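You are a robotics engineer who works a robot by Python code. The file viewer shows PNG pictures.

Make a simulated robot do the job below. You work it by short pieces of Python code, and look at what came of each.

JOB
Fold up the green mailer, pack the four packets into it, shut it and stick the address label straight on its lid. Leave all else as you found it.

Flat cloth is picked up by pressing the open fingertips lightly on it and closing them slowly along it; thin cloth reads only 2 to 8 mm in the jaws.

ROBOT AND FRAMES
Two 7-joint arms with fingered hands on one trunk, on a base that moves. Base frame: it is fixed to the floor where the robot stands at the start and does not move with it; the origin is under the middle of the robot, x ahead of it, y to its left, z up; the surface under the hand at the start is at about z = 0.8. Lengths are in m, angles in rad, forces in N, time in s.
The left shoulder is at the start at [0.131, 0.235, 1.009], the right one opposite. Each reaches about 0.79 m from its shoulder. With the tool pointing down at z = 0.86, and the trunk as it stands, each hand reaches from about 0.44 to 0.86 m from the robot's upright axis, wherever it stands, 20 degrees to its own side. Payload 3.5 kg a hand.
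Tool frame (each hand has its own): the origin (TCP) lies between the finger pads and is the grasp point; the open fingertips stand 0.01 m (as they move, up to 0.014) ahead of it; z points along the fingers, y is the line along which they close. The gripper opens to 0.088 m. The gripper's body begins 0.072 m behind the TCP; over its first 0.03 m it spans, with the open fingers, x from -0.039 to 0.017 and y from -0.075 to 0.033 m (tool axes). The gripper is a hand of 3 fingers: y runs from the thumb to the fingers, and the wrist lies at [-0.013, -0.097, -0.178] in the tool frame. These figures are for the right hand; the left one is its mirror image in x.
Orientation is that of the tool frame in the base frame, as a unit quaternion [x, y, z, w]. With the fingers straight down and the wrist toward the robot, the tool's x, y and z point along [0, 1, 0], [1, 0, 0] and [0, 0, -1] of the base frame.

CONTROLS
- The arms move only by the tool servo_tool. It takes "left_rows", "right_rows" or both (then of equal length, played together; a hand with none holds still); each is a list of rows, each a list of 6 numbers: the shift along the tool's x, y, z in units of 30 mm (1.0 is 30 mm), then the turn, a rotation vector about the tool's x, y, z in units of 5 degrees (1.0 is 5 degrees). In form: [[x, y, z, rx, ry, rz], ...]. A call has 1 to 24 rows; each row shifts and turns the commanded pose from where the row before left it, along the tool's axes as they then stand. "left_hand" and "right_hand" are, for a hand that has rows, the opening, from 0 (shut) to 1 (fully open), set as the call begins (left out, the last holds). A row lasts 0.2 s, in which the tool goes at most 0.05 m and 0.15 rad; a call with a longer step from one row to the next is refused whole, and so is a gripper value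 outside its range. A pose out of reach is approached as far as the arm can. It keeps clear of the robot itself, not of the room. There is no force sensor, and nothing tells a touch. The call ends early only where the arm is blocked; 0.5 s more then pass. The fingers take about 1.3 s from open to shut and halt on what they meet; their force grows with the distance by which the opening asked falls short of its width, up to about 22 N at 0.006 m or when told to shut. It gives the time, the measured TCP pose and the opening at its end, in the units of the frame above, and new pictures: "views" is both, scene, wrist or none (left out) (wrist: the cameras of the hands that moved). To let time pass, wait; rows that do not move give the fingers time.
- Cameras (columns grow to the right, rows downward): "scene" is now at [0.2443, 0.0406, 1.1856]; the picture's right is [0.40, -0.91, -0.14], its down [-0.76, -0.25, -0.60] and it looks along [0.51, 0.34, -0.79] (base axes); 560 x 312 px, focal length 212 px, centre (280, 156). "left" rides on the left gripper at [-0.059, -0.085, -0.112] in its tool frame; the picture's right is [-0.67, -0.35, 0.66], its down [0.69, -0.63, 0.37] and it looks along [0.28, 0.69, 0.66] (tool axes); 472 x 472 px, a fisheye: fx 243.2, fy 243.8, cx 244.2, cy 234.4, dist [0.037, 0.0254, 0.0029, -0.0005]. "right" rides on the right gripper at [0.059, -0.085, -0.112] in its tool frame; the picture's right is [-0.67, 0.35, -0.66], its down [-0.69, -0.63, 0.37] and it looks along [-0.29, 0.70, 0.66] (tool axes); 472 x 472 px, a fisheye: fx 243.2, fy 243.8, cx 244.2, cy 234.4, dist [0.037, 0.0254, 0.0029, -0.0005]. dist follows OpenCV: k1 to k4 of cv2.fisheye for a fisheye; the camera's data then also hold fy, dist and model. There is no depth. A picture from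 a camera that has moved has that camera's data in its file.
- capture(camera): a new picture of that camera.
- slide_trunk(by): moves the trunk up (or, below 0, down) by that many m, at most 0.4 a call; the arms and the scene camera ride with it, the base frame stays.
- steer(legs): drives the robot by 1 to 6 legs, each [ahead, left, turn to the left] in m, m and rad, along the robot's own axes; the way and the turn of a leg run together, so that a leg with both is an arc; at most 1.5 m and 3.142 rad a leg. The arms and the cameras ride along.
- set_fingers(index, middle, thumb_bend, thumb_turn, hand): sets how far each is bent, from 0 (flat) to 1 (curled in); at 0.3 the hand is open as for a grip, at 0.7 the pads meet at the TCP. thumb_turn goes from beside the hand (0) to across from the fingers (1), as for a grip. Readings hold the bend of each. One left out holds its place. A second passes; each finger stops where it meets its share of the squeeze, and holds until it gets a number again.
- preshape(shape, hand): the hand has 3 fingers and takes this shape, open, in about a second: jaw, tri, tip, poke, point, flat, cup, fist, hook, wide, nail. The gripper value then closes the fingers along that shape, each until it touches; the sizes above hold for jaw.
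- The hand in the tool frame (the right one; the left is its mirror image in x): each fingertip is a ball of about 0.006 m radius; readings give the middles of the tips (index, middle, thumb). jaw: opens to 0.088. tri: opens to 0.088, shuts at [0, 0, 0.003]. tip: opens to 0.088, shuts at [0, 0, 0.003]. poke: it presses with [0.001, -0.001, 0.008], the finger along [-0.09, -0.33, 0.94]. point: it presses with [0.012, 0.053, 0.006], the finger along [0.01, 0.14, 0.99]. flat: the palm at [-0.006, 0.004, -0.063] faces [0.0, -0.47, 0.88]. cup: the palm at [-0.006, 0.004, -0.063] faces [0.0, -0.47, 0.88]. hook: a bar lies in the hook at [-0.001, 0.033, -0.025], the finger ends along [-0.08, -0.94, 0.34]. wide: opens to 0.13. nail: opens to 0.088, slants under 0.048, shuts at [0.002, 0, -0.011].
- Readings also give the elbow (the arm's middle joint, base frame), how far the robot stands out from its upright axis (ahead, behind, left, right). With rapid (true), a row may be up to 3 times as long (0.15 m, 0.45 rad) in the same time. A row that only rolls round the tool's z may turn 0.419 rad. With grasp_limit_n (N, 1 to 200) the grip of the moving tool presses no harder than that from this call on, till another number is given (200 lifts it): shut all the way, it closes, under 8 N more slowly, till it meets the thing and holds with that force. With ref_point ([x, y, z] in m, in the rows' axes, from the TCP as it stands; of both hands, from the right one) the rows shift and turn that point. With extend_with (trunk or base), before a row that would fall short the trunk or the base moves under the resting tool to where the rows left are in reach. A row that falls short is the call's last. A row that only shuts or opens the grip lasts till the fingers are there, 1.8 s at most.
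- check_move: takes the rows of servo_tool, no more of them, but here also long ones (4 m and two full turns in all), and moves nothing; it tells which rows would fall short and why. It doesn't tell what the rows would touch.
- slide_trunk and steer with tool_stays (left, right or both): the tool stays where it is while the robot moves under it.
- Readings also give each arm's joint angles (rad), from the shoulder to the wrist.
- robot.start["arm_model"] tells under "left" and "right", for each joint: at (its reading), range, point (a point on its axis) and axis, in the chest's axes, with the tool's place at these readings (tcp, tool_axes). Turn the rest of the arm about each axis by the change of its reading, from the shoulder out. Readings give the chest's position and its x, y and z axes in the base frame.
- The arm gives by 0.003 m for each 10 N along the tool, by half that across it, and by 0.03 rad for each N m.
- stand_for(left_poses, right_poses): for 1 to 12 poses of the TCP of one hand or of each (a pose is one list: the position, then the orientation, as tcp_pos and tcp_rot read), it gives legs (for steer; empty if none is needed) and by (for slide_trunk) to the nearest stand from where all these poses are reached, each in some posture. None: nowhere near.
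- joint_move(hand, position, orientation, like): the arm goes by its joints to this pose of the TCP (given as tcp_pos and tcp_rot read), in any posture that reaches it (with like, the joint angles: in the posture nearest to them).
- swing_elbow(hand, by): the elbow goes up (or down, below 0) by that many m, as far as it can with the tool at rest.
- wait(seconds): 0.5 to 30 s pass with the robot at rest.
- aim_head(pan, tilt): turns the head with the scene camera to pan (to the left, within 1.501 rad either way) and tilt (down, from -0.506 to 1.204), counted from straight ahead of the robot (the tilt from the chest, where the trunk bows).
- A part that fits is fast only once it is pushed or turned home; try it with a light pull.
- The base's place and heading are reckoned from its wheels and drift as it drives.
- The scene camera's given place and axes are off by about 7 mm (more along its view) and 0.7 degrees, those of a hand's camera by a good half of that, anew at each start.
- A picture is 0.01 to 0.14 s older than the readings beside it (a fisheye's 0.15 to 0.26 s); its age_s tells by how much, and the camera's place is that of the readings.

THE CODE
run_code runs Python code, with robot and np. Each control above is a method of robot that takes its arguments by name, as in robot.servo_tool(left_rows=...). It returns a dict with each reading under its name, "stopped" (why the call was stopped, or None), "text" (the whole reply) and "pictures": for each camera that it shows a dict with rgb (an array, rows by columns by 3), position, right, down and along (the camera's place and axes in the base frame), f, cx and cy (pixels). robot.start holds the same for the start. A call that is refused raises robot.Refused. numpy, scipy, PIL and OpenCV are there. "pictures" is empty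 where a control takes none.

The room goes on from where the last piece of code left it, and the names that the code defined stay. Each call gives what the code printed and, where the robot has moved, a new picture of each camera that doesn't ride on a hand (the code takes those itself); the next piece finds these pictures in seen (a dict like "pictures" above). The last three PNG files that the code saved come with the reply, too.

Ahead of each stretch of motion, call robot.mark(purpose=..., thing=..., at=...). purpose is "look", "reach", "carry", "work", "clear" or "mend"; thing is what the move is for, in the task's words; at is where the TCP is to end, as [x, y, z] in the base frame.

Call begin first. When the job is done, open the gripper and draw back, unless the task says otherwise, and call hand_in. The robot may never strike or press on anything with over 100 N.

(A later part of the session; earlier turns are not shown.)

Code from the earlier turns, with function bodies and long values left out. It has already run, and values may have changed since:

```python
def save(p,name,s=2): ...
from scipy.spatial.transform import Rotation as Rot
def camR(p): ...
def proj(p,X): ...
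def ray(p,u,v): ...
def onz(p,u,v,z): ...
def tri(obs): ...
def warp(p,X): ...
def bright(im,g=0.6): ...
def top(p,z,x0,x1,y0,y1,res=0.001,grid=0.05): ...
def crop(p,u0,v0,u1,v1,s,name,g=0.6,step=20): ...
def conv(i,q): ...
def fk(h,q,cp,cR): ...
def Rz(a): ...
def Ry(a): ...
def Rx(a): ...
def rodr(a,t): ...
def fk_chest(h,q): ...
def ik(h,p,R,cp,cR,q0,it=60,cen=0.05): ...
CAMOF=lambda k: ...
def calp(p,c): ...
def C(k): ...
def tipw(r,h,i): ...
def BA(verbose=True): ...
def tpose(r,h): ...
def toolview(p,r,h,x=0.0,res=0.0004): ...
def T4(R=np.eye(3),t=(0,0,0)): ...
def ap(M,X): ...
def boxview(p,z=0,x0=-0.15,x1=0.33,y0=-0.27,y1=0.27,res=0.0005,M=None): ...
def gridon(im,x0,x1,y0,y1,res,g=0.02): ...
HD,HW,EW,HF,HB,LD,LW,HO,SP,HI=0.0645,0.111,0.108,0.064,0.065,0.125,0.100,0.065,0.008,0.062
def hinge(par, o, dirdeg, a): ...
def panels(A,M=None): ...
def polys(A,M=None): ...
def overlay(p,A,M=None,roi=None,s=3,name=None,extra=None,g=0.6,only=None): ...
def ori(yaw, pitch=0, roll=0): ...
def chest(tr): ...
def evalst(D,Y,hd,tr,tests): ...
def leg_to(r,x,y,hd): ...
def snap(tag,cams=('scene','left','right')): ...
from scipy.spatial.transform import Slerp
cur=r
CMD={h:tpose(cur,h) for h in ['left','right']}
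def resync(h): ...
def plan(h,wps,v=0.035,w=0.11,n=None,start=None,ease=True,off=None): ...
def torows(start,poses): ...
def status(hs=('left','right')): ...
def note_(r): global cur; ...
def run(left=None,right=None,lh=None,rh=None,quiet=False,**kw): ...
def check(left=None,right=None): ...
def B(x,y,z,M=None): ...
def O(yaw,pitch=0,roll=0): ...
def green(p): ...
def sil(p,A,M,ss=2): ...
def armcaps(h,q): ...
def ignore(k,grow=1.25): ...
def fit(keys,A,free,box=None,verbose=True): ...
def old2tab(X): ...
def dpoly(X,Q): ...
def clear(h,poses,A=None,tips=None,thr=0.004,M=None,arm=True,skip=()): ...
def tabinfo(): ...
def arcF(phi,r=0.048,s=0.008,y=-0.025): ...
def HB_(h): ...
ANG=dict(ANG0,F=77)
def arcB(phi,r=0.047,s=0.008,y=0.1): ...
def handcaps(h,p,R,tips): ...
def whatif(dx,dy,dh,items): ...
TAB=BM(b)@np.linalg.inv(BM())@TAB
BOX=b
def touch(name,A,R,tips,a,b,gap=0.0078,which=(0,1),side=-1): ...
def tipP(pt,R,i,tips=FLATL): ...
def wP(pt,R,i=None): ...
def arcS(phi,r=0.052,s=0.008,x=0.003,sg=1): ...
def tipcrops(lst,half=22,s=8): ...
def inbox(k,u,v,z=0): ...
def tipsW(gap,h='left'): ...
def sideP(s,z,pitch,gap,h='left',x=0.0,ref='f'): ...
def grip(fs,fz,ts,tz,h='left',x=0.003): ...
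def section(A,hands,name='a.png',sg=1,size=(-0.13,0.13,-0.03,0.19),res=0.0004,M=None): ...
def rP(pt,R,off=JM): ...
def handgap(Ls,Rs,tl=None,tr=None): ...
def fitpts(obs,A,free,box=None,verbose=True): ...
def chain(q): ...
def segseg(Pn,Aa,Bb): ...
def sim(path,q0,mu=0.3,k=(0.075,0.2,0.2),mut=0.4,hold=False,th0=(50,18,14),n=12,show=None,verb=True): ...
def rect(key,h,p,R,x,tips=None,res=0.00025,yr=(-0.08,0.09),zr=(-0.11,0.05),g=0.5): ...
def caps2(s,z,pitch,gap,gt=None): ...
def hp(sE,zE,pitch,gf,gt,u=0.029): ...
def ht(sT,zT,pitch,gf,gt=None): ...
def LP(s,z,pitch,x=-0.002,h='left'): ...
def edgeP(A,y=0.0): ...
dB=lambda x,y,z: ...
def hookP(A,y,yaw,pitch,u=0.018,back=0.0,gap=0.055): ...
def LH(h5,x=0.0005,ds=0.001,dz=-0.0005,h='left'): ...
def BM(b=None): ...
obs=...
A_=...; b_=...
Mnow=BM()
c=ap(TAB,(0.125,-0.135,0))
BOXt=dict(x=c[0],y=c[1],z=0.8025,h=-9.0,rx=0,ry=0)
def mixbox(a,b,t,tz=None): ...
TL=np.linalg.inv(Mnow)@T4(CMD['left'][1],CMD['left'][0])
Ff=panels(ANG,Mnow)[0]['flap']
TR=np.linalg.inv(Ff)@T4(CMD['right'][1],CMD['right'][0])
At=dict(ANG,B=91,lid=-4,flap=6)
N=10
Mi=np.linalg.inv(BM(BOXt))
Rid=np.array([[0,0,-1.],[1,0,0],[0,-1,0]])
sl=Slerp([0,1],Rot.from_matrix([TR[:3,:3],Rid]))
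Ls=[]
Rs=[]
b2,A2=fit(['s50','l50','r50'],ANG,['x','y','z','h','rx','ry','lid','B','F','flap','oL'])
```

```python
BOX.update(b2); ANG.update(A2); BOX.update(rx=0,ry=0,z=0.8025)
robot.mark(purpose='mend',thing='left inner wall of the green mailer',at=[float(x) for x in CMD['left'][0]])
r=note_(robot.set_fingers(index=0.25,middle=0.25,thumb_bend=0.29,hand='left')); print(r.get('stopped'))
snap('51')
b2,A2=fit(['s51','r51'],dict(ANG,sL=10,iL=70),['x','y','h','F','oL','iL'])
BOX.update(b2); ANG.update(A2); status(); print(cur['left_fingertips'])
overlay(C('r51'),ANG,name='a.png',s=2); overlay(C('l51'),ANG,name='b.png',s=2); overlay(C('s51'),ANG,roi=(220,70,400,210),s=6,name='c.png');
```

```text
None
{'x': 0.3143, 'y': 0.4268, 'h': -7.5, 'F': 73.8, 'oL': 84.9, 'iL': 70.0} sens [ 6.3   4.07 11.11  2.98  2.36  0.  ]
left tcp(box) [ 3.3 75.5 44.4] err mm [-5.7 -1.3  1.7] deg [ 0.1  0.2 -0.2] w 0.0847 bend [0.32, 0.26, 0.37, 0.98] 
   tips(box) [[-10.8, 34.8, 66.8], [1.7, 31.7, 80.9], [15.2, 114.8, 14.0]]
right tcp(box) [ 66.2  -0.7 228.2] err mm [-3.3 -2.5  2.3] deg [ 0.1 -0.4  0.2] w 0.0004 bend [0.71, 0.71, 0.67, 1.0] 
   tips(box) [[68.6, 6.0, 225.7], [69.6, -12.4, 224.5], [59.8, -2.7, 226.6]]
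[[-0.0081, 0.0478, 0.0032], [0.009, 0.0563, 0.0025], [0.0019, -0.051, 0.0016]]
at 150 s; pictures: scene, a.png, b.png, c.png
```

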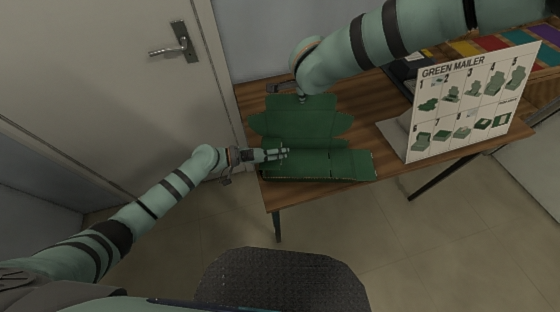

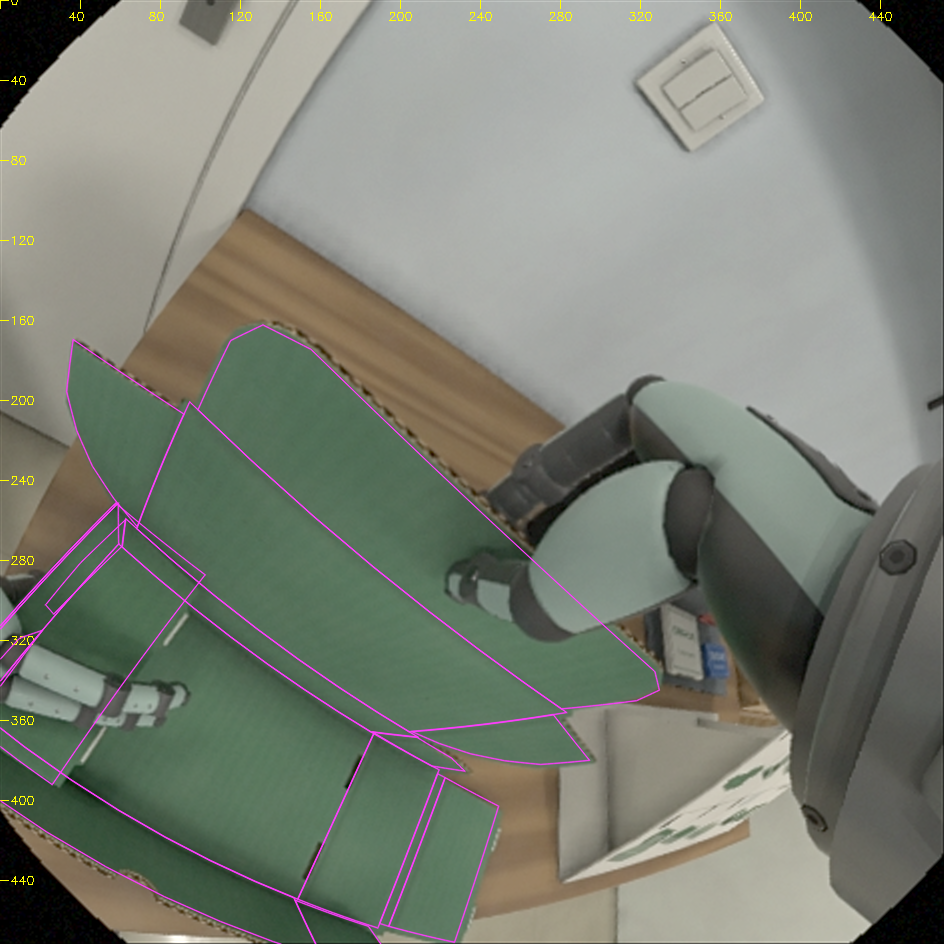

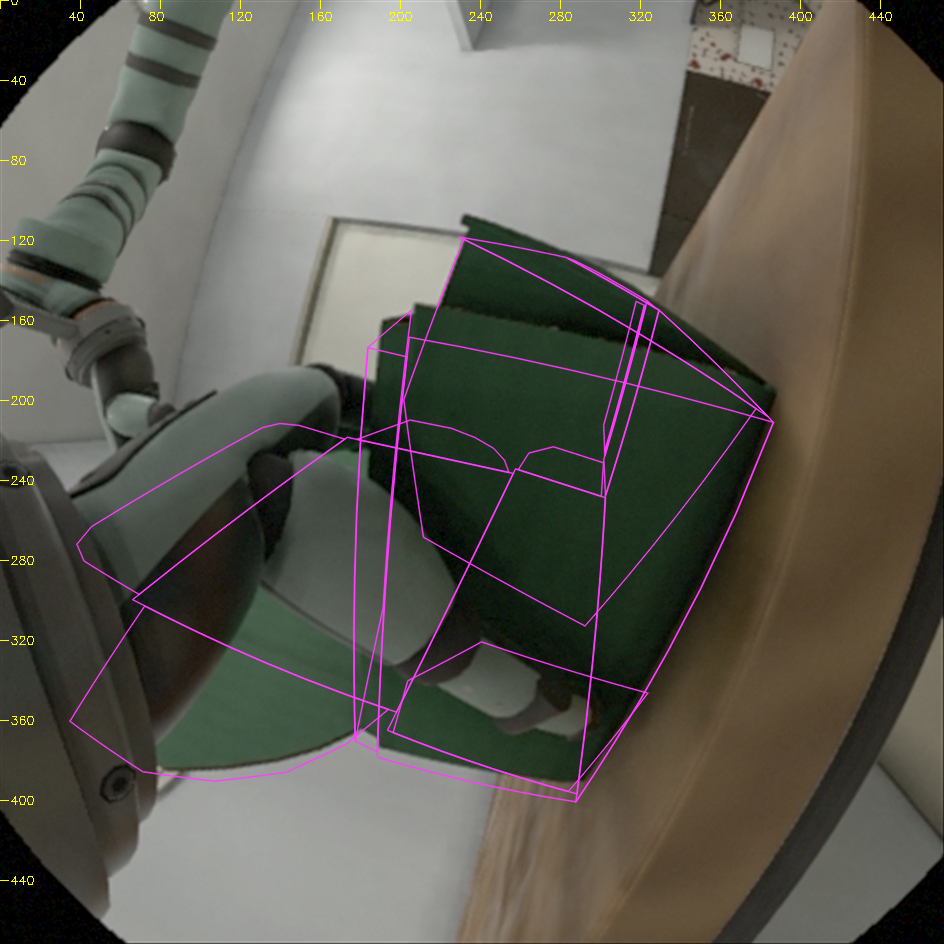

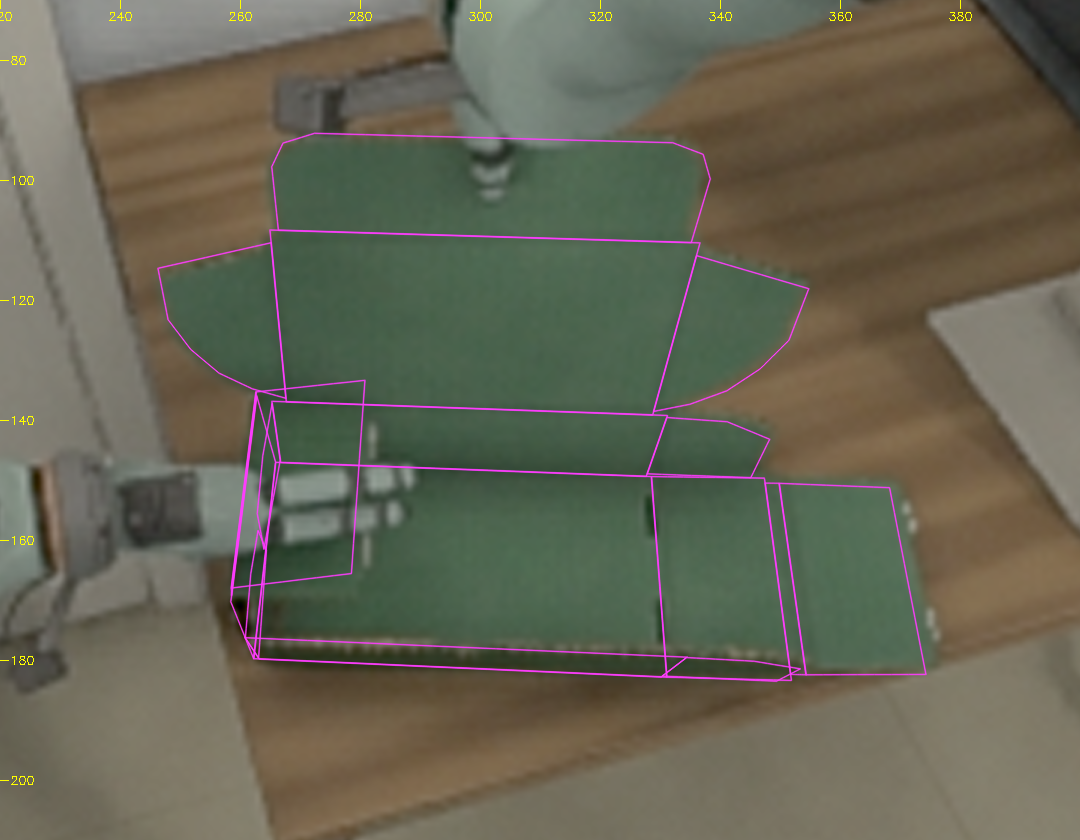

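```python
b2,A2=fit(['s51','r51','l51'],dict(ANG,sL=10,iL=85),['x','y','z','h','rx','ry','F','oL','B','lid','flap'])
obs=[('r51','iL',(0.065,-0.034),(88,314)),('r51','iL',(0.065,0.034),(46,373)),('s51','iL',(0.065,0.034),(281,161.5)),('s51','iL',(0.065,-0.034),(282,143)),('l51','sL',(0.008,0.061),(191,161))]
b_,A_=fitpts(obs,A2,['sL','iL'],box=b2)
BOX.update(b2); ANG.update(A_); status()
overlay(C('r51'),ANG,name='a.png',s=2); overlay(C('l51'),ANG,name='b.png',s=2); section(ANG,[('left',*tpose(cur,'left'),cur['left_fingertips'])],name='c.png');
```

```text
{'x': 0.3112, 'y': 0.4245, 'z': 0.8038, 'h': -7.1, 'rx': -0.4, 'ry': -1.1, 'F': 76.5, 'oL': 85.1, 'B': 91.8, 'lid': -6.7, 'flap': 6.0} sens [ 7.85  5.35  6.47 12.48 13.37 14.48  3.62  3.14 14.57 11.09  4.15]
{'sL': -1.4, 'iL': 91.3} res [1.3 2.  0.2 0.4 3. ]
left tcp(box) [ 7.5 78.  43.5] err mm [-5.7 -1.2  1.8] deg [ 0.1  0.2 -0.2] w 0.0847 bend [0.32, 0.26, 0.37, 0.98] 
   tips(box) [[-6.5, 37.2, 65.9], [6.3, 33.9, 79.7], [19.1, 117.4, 13.1]]
right tcp(box) [7.330e+01 2.000e-01 2.256e+02] err mm [-3.3 -2.4  2.4] deg [ 0.1 -0.4  0.2] w 0.0004 bend [0.71, 0.71, 0.67, 1.0] 
   tips(box) [[75.7, 6.8, 223.1], [76.5, -11.6, 221.8], [66.8, -1.8, 224.1]]
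at 150 s; pictures: a.png, b.png, c.png
```

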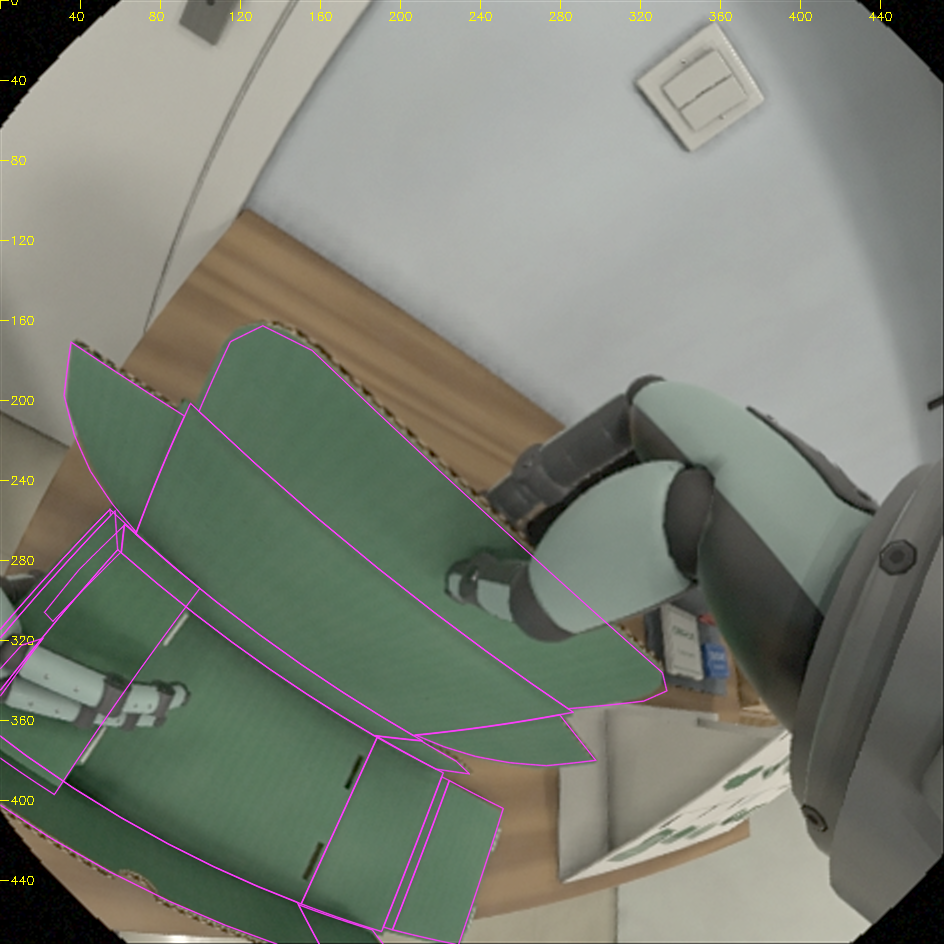

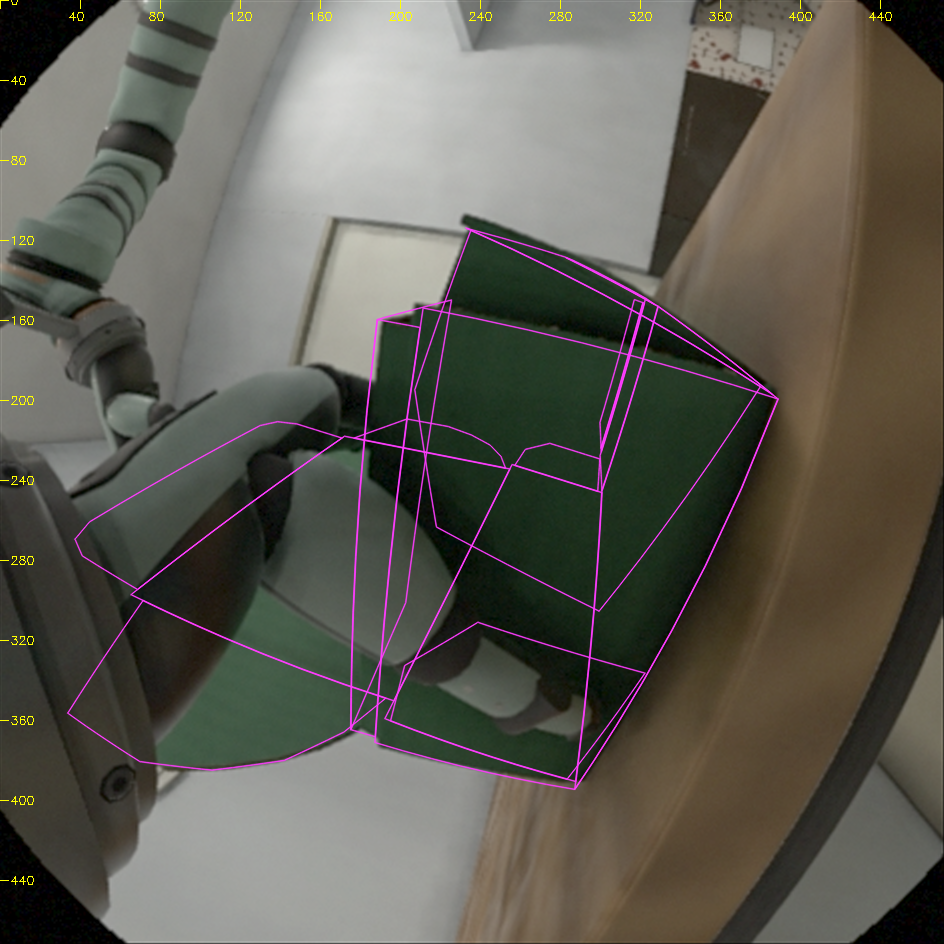

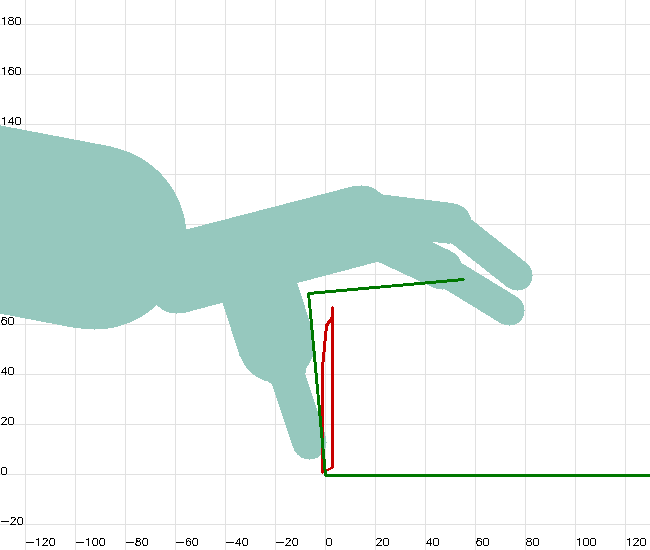

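```python
BOX.update(rx=0,ry=0,z=0.8025)
G=0.044
pF=[(-0.012,0.088,47,0.088),(-0.036,0.084,47,G),(-0.02,0.074,47,G),ht(-0.008,0.052,45,G),ht(-0.009,0.042,38,G),ht(-0.010,0.032,30,G),ht(-0.013,0.023,22,G),ht(-0.011,0.02,12,0.026),ht(-0.008,0.018,5,0.011)]
pF=[tuple(p)+(p[3],)*(5-len(p)) for p in pF]
for mu,ik_ in ((0.15,64),(0.45,55)):
    sim(pF,np.array([0,0,*np.radians([61,0,ik_+8])]),mu=mu,hold=True,k=(0.075,1.0,0.2),th0=(52,0,ik_),stop=1.5,show='a.png' if mu==0.15 else None)
```

```text
[-12.  88.  47.  88.  88.] xb -0.0 zb -0.0 o 58 abs 127 edge [ -2. 111.] {}
[-36.  84.  47.  44.  44.] xb 0.0 zb -0.1 o 50 abs 96 edge [-41. 117.] {'tip2': (5.0, 1.0), 'fin': (3.4, 0.54)}
[-20.  74.  47.  44.  44.] xb 0.0 zb 0.0 o 60 abs 83 edge [-44. 125.] {'tip2': (6.5, 1.0), 'fin': (3.7, 0.16)}
[10. 75. 45. 44. 44.] xb 0.1 zb -0.4 o 75 abs 99 edge [-11. 131.] {'tip2': (29.8, 1.0), 'palm': (18.2, 1.0), 'fin': (17.9, 0.13)}
[11. 62. 38. 44. 44.] xb 0.1 zb -0.0 o 72 abs 126 edge [ 13. 119.] {'tip2': (17.6, 1.0)}
[13. 49. 30. 44. 44.] xb 0.1 zb -0.1 o 84 abs 143 edge [ 41. 110.] {'tip2': (3.9, 1.0)}
[12. 37. 22. 44. 44.] xb 0.1 zb -0.0 o 80 abs 144 edge [ 37. 108.] {'palm': (0.7, 1.0)}
[ 7. 28. 12. 26. 26.] xb 0.1 zb -0.0 o 89 abs 157 edge [56. 97.] {'palm': (1.2, 1.0)}
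[ 4. 22.  5. 11. 11.] xb 0.1 zb -0.1 o 94 abs 171 edge [67. 82.] {'palm': (3.1, 1.0)}
[-12.  88.  47.  88.  88.] xb -0.0 zb -0.0 o 58 abs 118 edge [-10. 116.] {}
[-36.  84.  47.  44.  44.] xb 0.0 zb -0.1 o 50 abs 97 edge [-40. 117.] {'tip2': (4.5, 1.0), 'fin': (5.5, 0.56)}
[-20.  74.  47.  44.  44.] xb 0.1 zb -0.0 o 45 abs 99 edge [-41. 113.] {'tip2': (0.0, 0.69)}
[10. 75. 45. 44. 44.] xb 0.1 zb -0.1 o 62 abs 116 edge [ -7. 120.] {'tip2': (0.4, 0.27), 'fin': (1.6, 0.28), 'tbase': (5.5, 1.0)}
[11. 62. 38. 44. 44.] xb 0.2 zb -0.9 o 59 abs 131 edge [  3. 109.] {'tbase': (31.1, 1.0), 'tip2': (12.8, 0.0), 'fin': (6.8, 0.31)}
[13. 49. 30. 44. 44.] xb 0.4 zb -0.6 o 53 abs 181 edge [20. 58.] {'tip2': (8.3, 0.0), 'tbase': (14.9, 1.0)}
[12. 37. 22. 44. 44.] xb 0.5 zb -0.3 o 40 abs 176 edge [ 8. 53.] {'tip2': (1.9, 0.0), 'tbase': (8.5, 1.0)}
[ 7. 28. 12. 26. 26.] xb 0.5 zb -0.2 o 39 abs 178 edge [ 7. 49.] {'tip2': (1.1, 0.0), 'tbase': (7.7, 1.0)}
[ 4. 22.  5. 11. 11.] xb 0.5 zb -0.2 o 38 abs 181 edge [ 7. 45.] {'tip2': (0.7, 0.0), 'tbase': (7.3, 1.0)}
at 150 s; pictures: a.png
```

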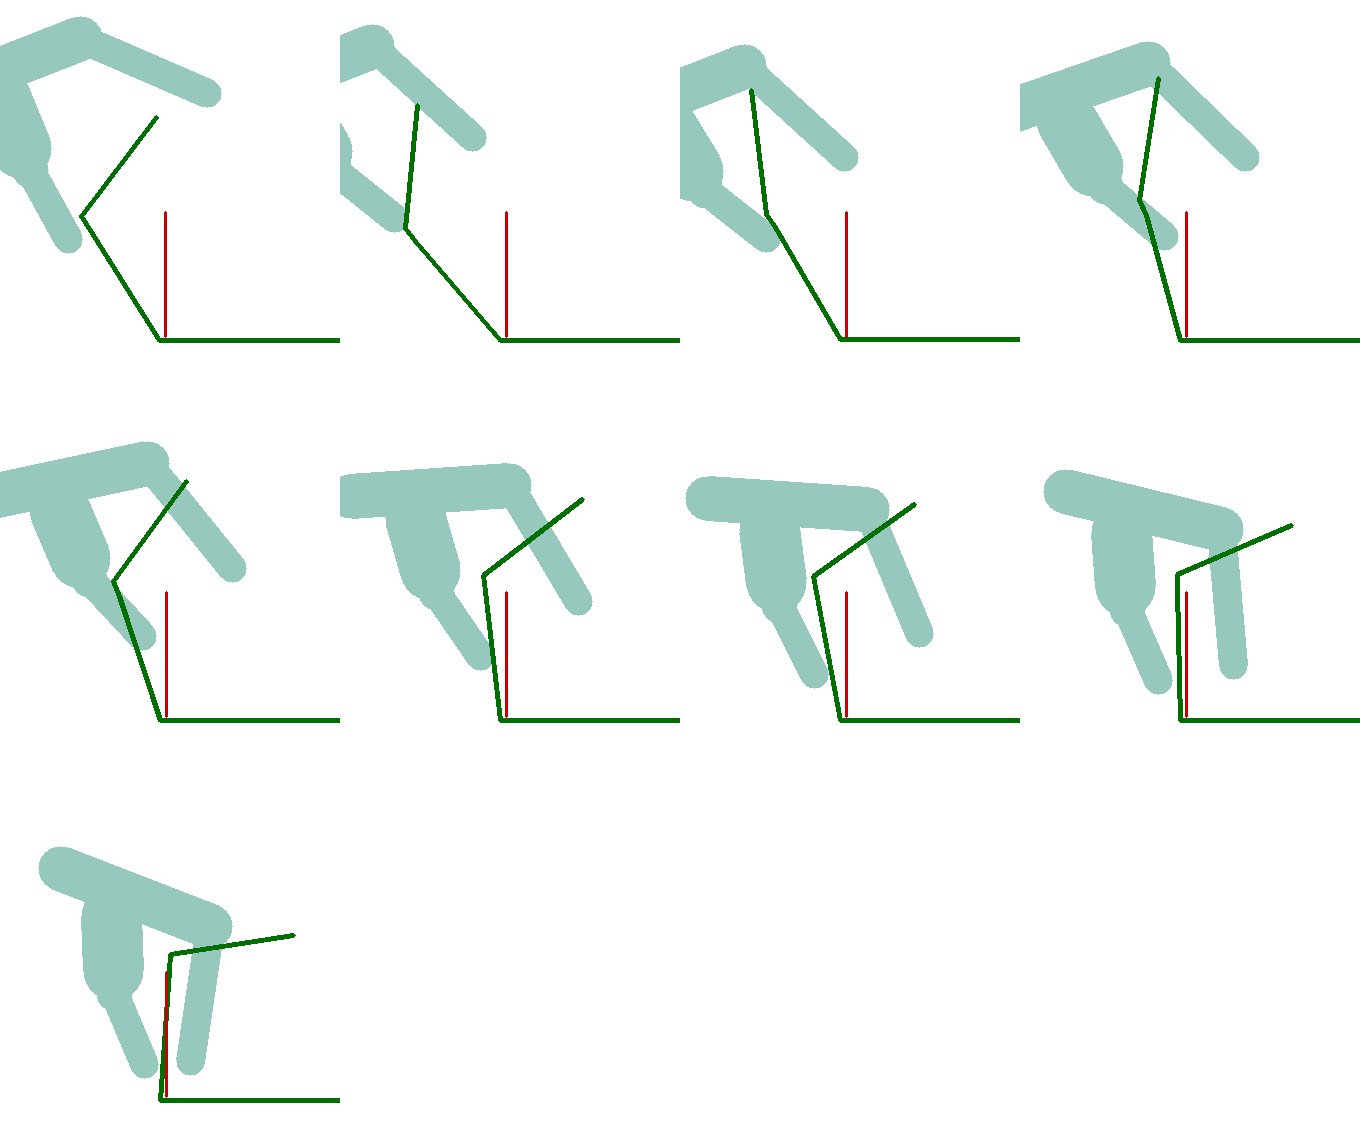

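```python
gt=0.089; gf=0.008
pF=[ht(-0.008,0.03,42,0.098,gt),ht(-0.008,0.052,52,0.098,gt),ht(-0.008,0.052,52,gf,gt),ht(-0.009,0.042,44,gf,gt),ht(-0.010,0.028,36,gf,gt),ht(-0.013,0.016,28,gf,gt),ht(-0.012,0.018,16,0.012,0.045),ht(-0.008,0.019,6,0.011,0.011)]
for mu,ik_ in ((0.15,64),(0.45,55)):
    sim(pF,np.array([0,0,*np.radians([88,0,ik_+20])]),mu=mu,hold=True,k=(0.075,1.0,0.2),th0=(52,0,ik_),stop=1.5,show='a.png' if mu==0.15 else None)
```

```text
[29. 65. 42. 98. 89.] xb 0.0 zb -0.0 o 89 abs 158 edge [56. 96.] {'tip2': (1.7, 1.0)}
[23. 93. 52. 98. 89.] xb 0.0 zb -0.0 o 89 abs 158 edge [57. 96.] {'tip2': (1.1, 1.0)}
[23. 93. 52.  8. 89.] xb 0.0 zb -0.0 o 89 abs 157 edge [56. 97.] {'tip2': (0.9, 1.0)}
[27. 78. 44.  8. 89.] xb 0.0 zb -0.1 o 94 abs 175 edge [67. 78.] {'fin': (2.5, 1.0)}
[31. 59. 36.  8. 89.] xb 0.0 zb -0.1 o 94 abs 207 edge [61. 44.] {'fin': (4.8, 1.0)}
[32. 41. 28.  8. 89.] xb 0.0 zb -0.1 o 90 abs 224 edge [46. 30.] {'fin': (4.5, 1.0)}
[15. 29. 16. 12. 45.] xb -0.0 zb -0.1 o 81 abs 236 edge [26. 21.] {'tbase': (0.9, 1.0), 'fin': (5.1, 1.0)}
[ 4. 23.  6. 11. 11.] xb -0.0 zb -0.1 o 83 abs 254 edge [12. 13.] {'tip2': (6.2, 1.0), 'fin': (5.6, 1.0)}
[29. 65. 42. 98. 89.] xb 0.0 zb -0.0 o 89 abs 153 edge [ 54. 101.] {'fin': (0.6, 0.79), 'tip2': (1.6, 1.0)}
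[23. 93. 52. 98. 89.] xb 0.0 zb 0.0 o 89 abs 149 edge [ 52. 105.] {'tip2': (1.1, 1.0)}
[23. 93. 52.  8. 89.] xb 0.0 zb -0.0 o 90 abs 152 edge [ 55. 102.] {'fin': (1.1, 1.0)}
[27. 78. 44.  8. 89.] xb 0.0 zb -0.1 o 94 abs 175 edge [67. 78.] {'fin': (3.3, 1.0)}
[31. 59. 36.  8. 89.] xb 0.0 zb -0.2 o 99 abs 210 edge [66. 40.] {'fin': (6.4, 1.0)}
[32. 41. 28.  8. 89.] xb -0.0 zb -0.1 o 95 abs 229 edge [49. 25.] {'fin': (5.6, 1.0)}
[15. 29. 16. 12. 45.] xb -0.0 zb -0.1 o 82 abs 237 edge [26. 20.] {'fin': (5.1, 1.0)}
[ 4. 23.  6. 11. 11.] xb -0.0 zb -0.1 o 84 abs 255 edge [11. 12.] {'tip2': (5.2, 1.0), 'fin': (5.7, 1.0)}
at 150 s; pictures: a.png
```

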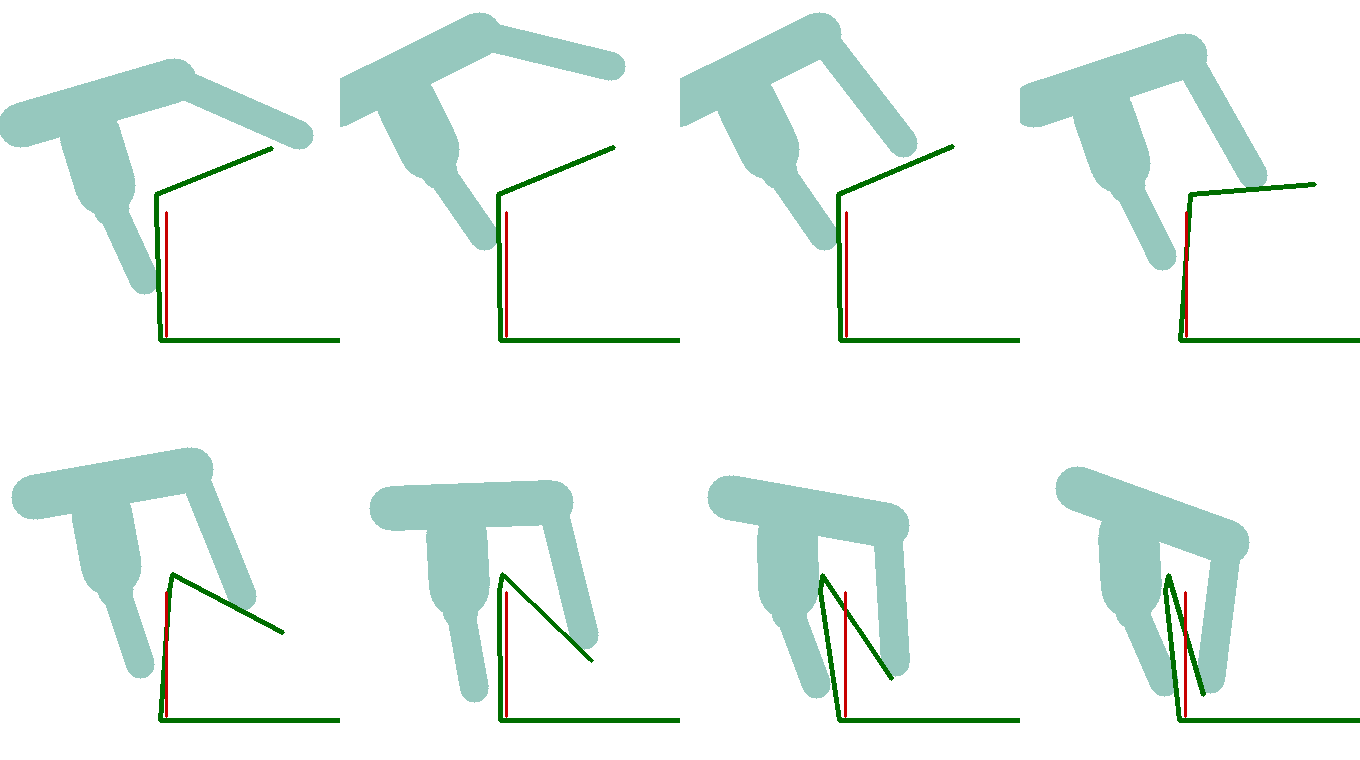

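```python
offT=np.array([0.0005,-0.0505,0.001])
R1=O(-90,52); sl=Slerp([0,1],Rot.from_matrix([CMD['left'][1],R1]))
W=[(B(0.014,HW+0.0075,0.030),sl([0.45]).as_matrix()[0]),(B(0.002,HW+0.008,0.052),R1)]
L=plan('left',W,off=offT,v=0.012,w=0.10)
p,R=CMD['right']; Rr=[(p+np.array([0,0,-0.0015]),R)]
check(left=L); clear('left',L,ANG,thr=0.004,skip=('iL','oL','sL'))
robot.mark(purpose='mend',thing='left inner wall of the green mailer',at=[float(x) for x in L[-1][0]])
r=run(left=L+L[-1:],right=Rr)
snap('52')
b2,A2=fit(['s52','r52','l52'],dict(ANG,sL=0,iL=75,oL=88),['x','y','h','F','oL','iL','B','lid','flap'])
BOX.update(b2); ANG.update(A2); status(['left']); print(cur['left_fingertips'])
overlay(C('r52'),ANG,name='a.png',s=2); overlay(C('l52'),ANG,name='b.png',s=2); section(ANG,[('left',*tpose(cur,'left'),cur['left_fingertips'])],name='c.png');
```

```text
left every row is in reach
left fingertips at the last pose, as now bent (base frame): [[0.309, 0.483, 0.93], [0.324, 0.475, 0.938], [0.325, 0.543, 0.855]]
left n 8 joint margin 0.45 ikerr 0.0000 {'eBL/tip2': (np.float64(0.0), 5)}
left tcp(box) [-1.9 87.7 93.3] err mm [-3.4 -1.   0.9] deg [-0.  -0.3  0.2] w 0.0878 bend [0.25, 0.26, 0.38, 0.98] 
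   tips(box) [[-8.9, 54.0, 136.4], [7.0, 51.1, 136.2], [-2.0, 116.2, 54.8]]
right tcp(box) [ 68.9   2.7 226.9] err mm [-3.4 -1.3  2.5] deg [ 0.2 -0.2  0.3] w 0.0004 bend [0.72, 0.71, 0.67, 1.0] 
   tips(box) [[70.4, 7.7, 224.8], [72.2, -4.9, 224.5], [61.1, 1.7, 224.3]]
{'x': 0.3118, 'y': 0.4212, 'h': -0.7, 'F': 73.8, 'oL': 89.3, 'iL': 65.1, 'B': 94.1, 'lid': -6.3, 'flap': 4.6} sens [ 9.61  5.96 14.25  4.73  4.34  3.38 16.37 12.32  4.7 ]
left tcp(box) [ 7.2 90.6 93.3] err mm [-3.5 -0.6  0.9] deg [-0.1 -0.3  0.2] w 0.0878 bend [0.25, 0.26, 0.38, 0.98] 
   tips(box) [[-3.5, 57.9, 136.4], [12.0, 53.3, 136.2], [10.2, 119.0, 54.8]]
[[-0.0069, 0.0547, 0.0], [0.009, 0.0563, 0.0025], [-0.0002, -0.0479, 0.0012]]
at 153 s; pictures: scene, a.png, b.png, c.png
```

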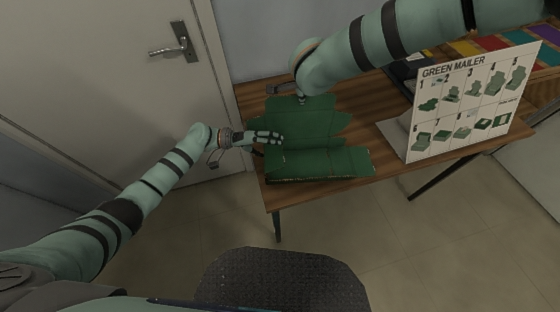

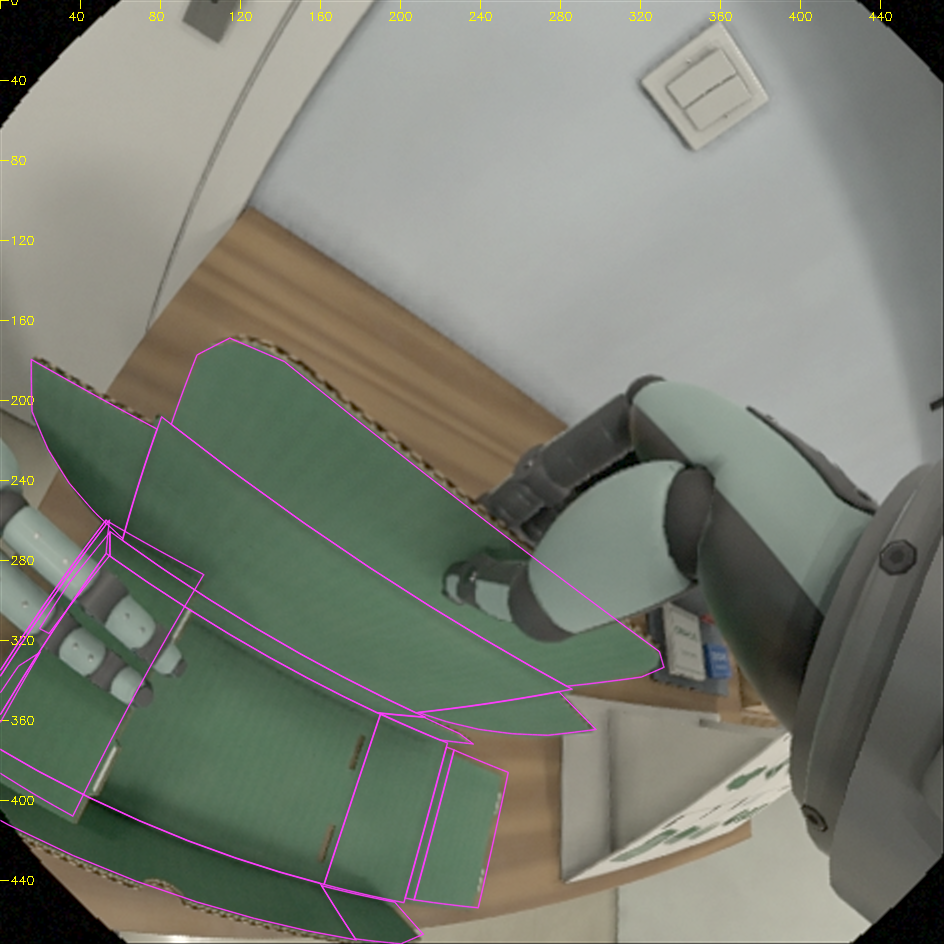

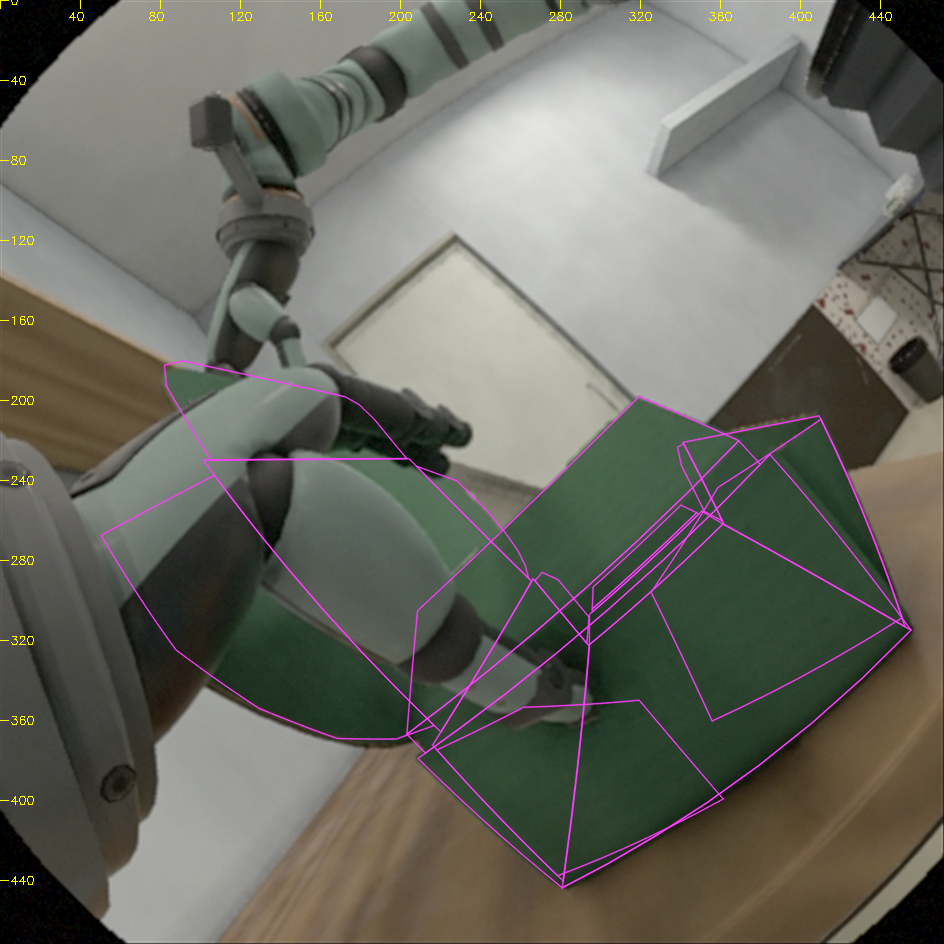

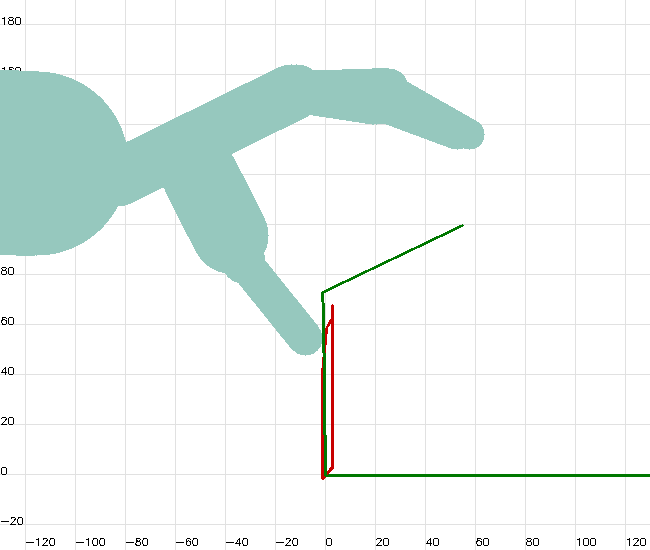

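```python
robot.mark(purpose='work',thing='left inner wall of the green mailer',at=[float(x) for x in LH(ht(-0.013,0.019,28,0.01,0.085))[0]])
r=note_(robot.set_fingers(index=0.66,middle=0.66,hand='left')); status(['left']); print(cur['left_fingertips'])
gt=0.084; gf=0.010
L=plan('left',[LH(ht(*a,gf,gt),x=0.003) for a in [(-0.009,0.044,44),(-0.011,0.030,36),(-0.013,0.019,29)]],v=0.008,w=0.06)
check(left=L)
r=run(left=L+L[-1:])
snap('53')
b2,A2=fit(['s53','r53','l53'],dict(ANG,sL=10,iL=120,oL=90),['x','y','h','F','oL','B','lid','flap'])
BOX.update(b2); ANG.update(A2); status(['left']); print(cur['left_fingertips'])
overlay(C('r53'),ANG,name='a.png',s=2); overlay(C('l53'),ANG,name='b.png',s=2); overlay(C('s53'),ANG,roi=(220,70,400,210),s=6,name='c.png');
```

```text
left tcp(box) [ 7.2 90.8 93.2] err mm [-3.5 -0.4  0.8] deg [ 0.1 -0.2  0.2] w 0.0417 bend [0.65, 0.63, 0.36, 0.98] 
   tips(box) [[1.1, 81.4, 98.9], [15.1, 78.8, 101.3], [10.3, 117.0, 56.3]]
[[-0.005, 0.0107, 0.0044], [0.0092, 0.0132, 0.0038], [0.0002, -0.0453, 0.0021]]
left every row is in reach
left fingertips at the last pose, as now bent (base frame): [[0.307, 0.491, 0.848], [0.321, 0.489, 0.849], [0.313, 0.541, 0.823]]
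left tcp(box) [-2.  79.3 47.2] err mm [-5.  -1.9  4. ] deg [-0.4 -0.   0.1] w 0.0447 bend [0.7, 0.67, 0.38, 1.0] 
   tips(box) [[-6.9, 71.4, 49.4], [5.2, 69.0, 49.8], [5.4, 122.6, 22.3]]
{'x': 0.3112, 'y': 0.4203, 'h': -0.1, 'F': 75.9, 'oL': 88.8, 'B': 92.8, 'lid': -4.9, 'flap': 5.4} sens [ 9.33  5.28 13.89  5.25  2.65 16.41 12.65  5.  ]
left tcp(box) [-0.5 80.2 47.2] err mm [-5.  -1.8  4. ] deg [-0.4 -0.   0.1] w 0.0447 bend [0.7, 0.67, 0.38, 1.0] 
   tips(box) [[-5.5, 72.3, 49.4], [6.6, 69.8, 49.8], [7.4, 123.4, 22.3]]
[[-0.0049, 0.008, 0.002], [0.0072, 0.0103, 0.0028], [0.0075, -0.0499, 0.0004]]
at 156 s; pictures: scene, a.png, b.png, c.png
```

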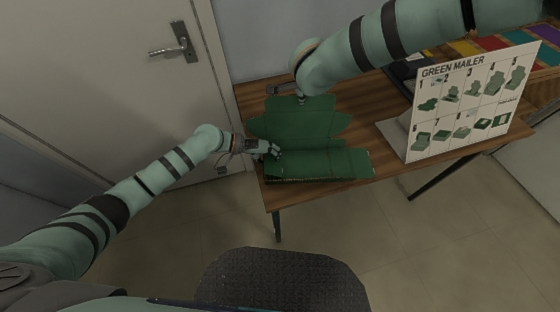

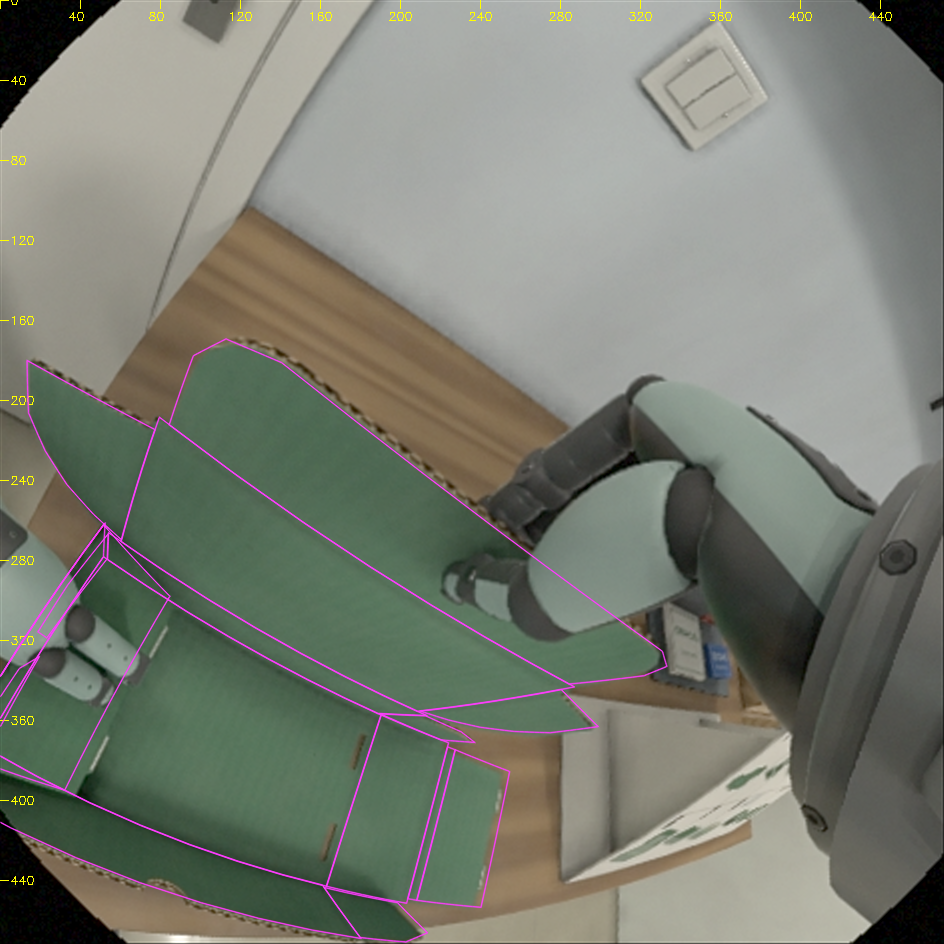

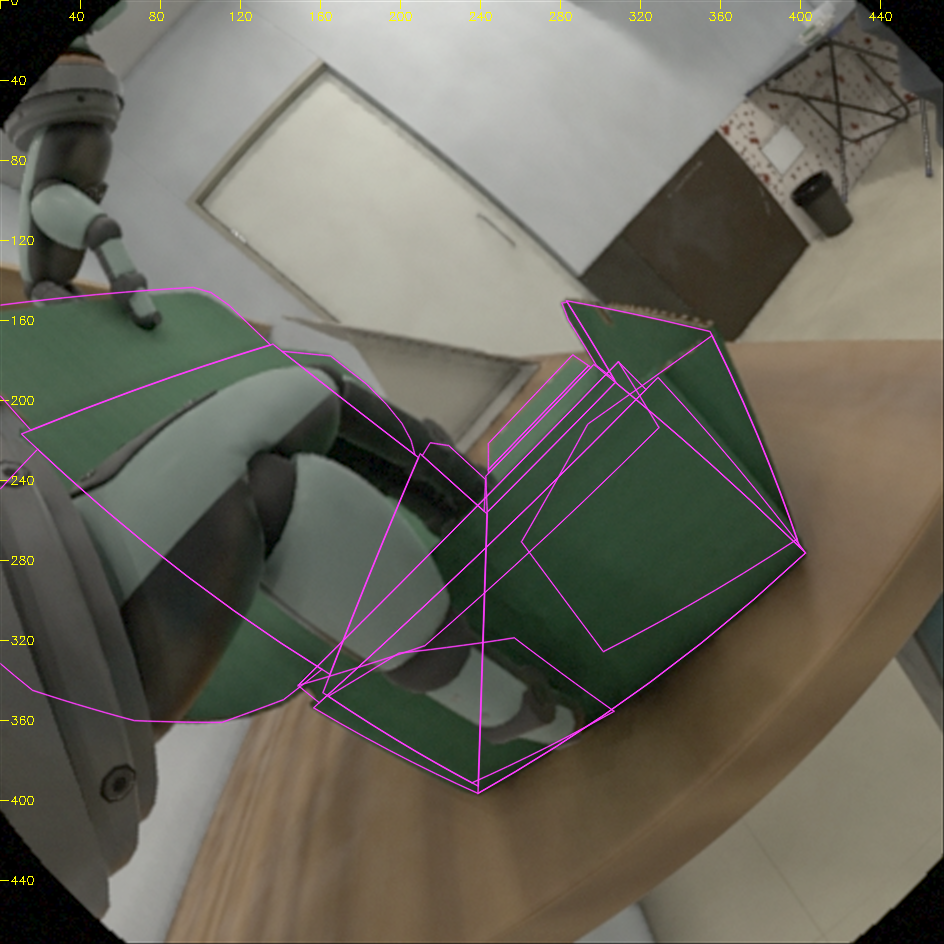

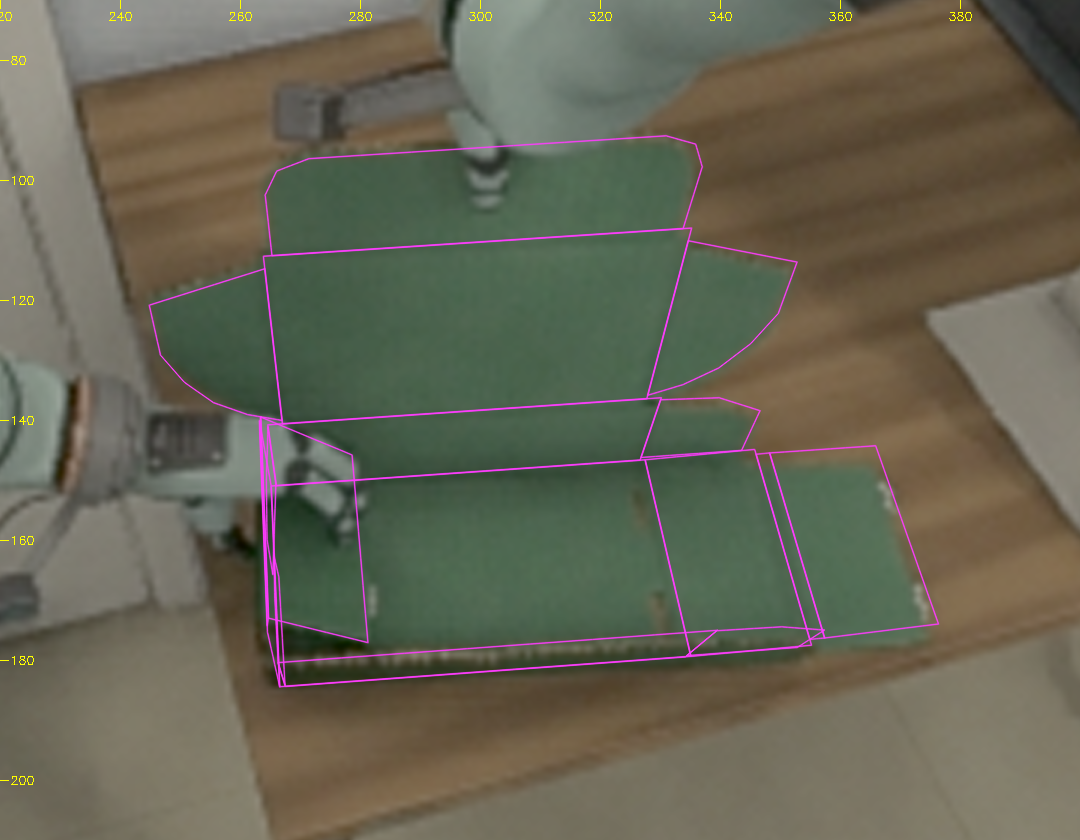

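```python
L=plan('left',[LP(0.017,0.035,18,x=0.003),LP(0.0035,0.027,7,x=0.003)],n=6)
check(left=L)
robot.mark(purpose='work',thing='left inner wall of the green mailer',at=[float(x) for x in L[-1][0]])
r=run(left=L+L[-1:]*4,lh=0.0)
snap('54')
b2,A2=fit(['s54','r54','l54'],dict(ANG,sL=30,iL=145,oL=90),['x','y','h','F','oL','B','lid','flap'])
BOX.update(b2); ANG.update(A2); status(['left']); print(cur['left_fingertips'])
overlay(C('r54'),ANG,name='a.png',s=2); crop(C('l54'),0,0,472,472,2,'b.png',g=0.55,step=40); overlay(C('s54'),ANG,roi=(220,70,400,210),s=6,name='c.png');
```

```text
left every row is in reach
left fingertips at the last pose, as now bent (base frame): [[0.306, 0.52, 0.829], [0.318, 0.519, 0.828], [0.318, 0.578, 0.824]]
left tcp(box) [ -0.5 104.7  36.4] err mm [-3.5 -2.8  9.4] deg [-1.7 -0.5  0.2] w 0.0529 bend [0.39, 0.37, 0.49, 1.0] 
   tips(box) [[-4.5, 63.8, 40.4], [9.1, 61.9, 39.6], [-2.0, 127.0, 30.0]]
{'x': 0.3085, 'y': 0.4224, 'h': -1.7, 'F': 77.2, 'oL': 88.4, 'B': 92.0, 'lid': -5.0, 'flap': 5.9} sens [ 8.71  5.21 14.17  5.59  2.37 16.42 12.5   4.78]
left tcp(box) [ -0.6 102.7  36.4] err mm [-3.4 -2.9  9.4] deg [-1.7 -0.5  0.2] w 0.0529 bend [0.39, 0.37, 0.49, 1.0] 
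   tips(box) [[-3.5, 61.7, 40.4], [10.2, 60.2, 39.6], [-2.7, 124.9, 30.0]]
[[-0.0042, 0.041, 0.0022], [0.0094, 0.0428, 0.0034], [-0.0015, -0.023, 0.0029]]
at 159 s; pictures: scene, a.png, b.png, c.png
```

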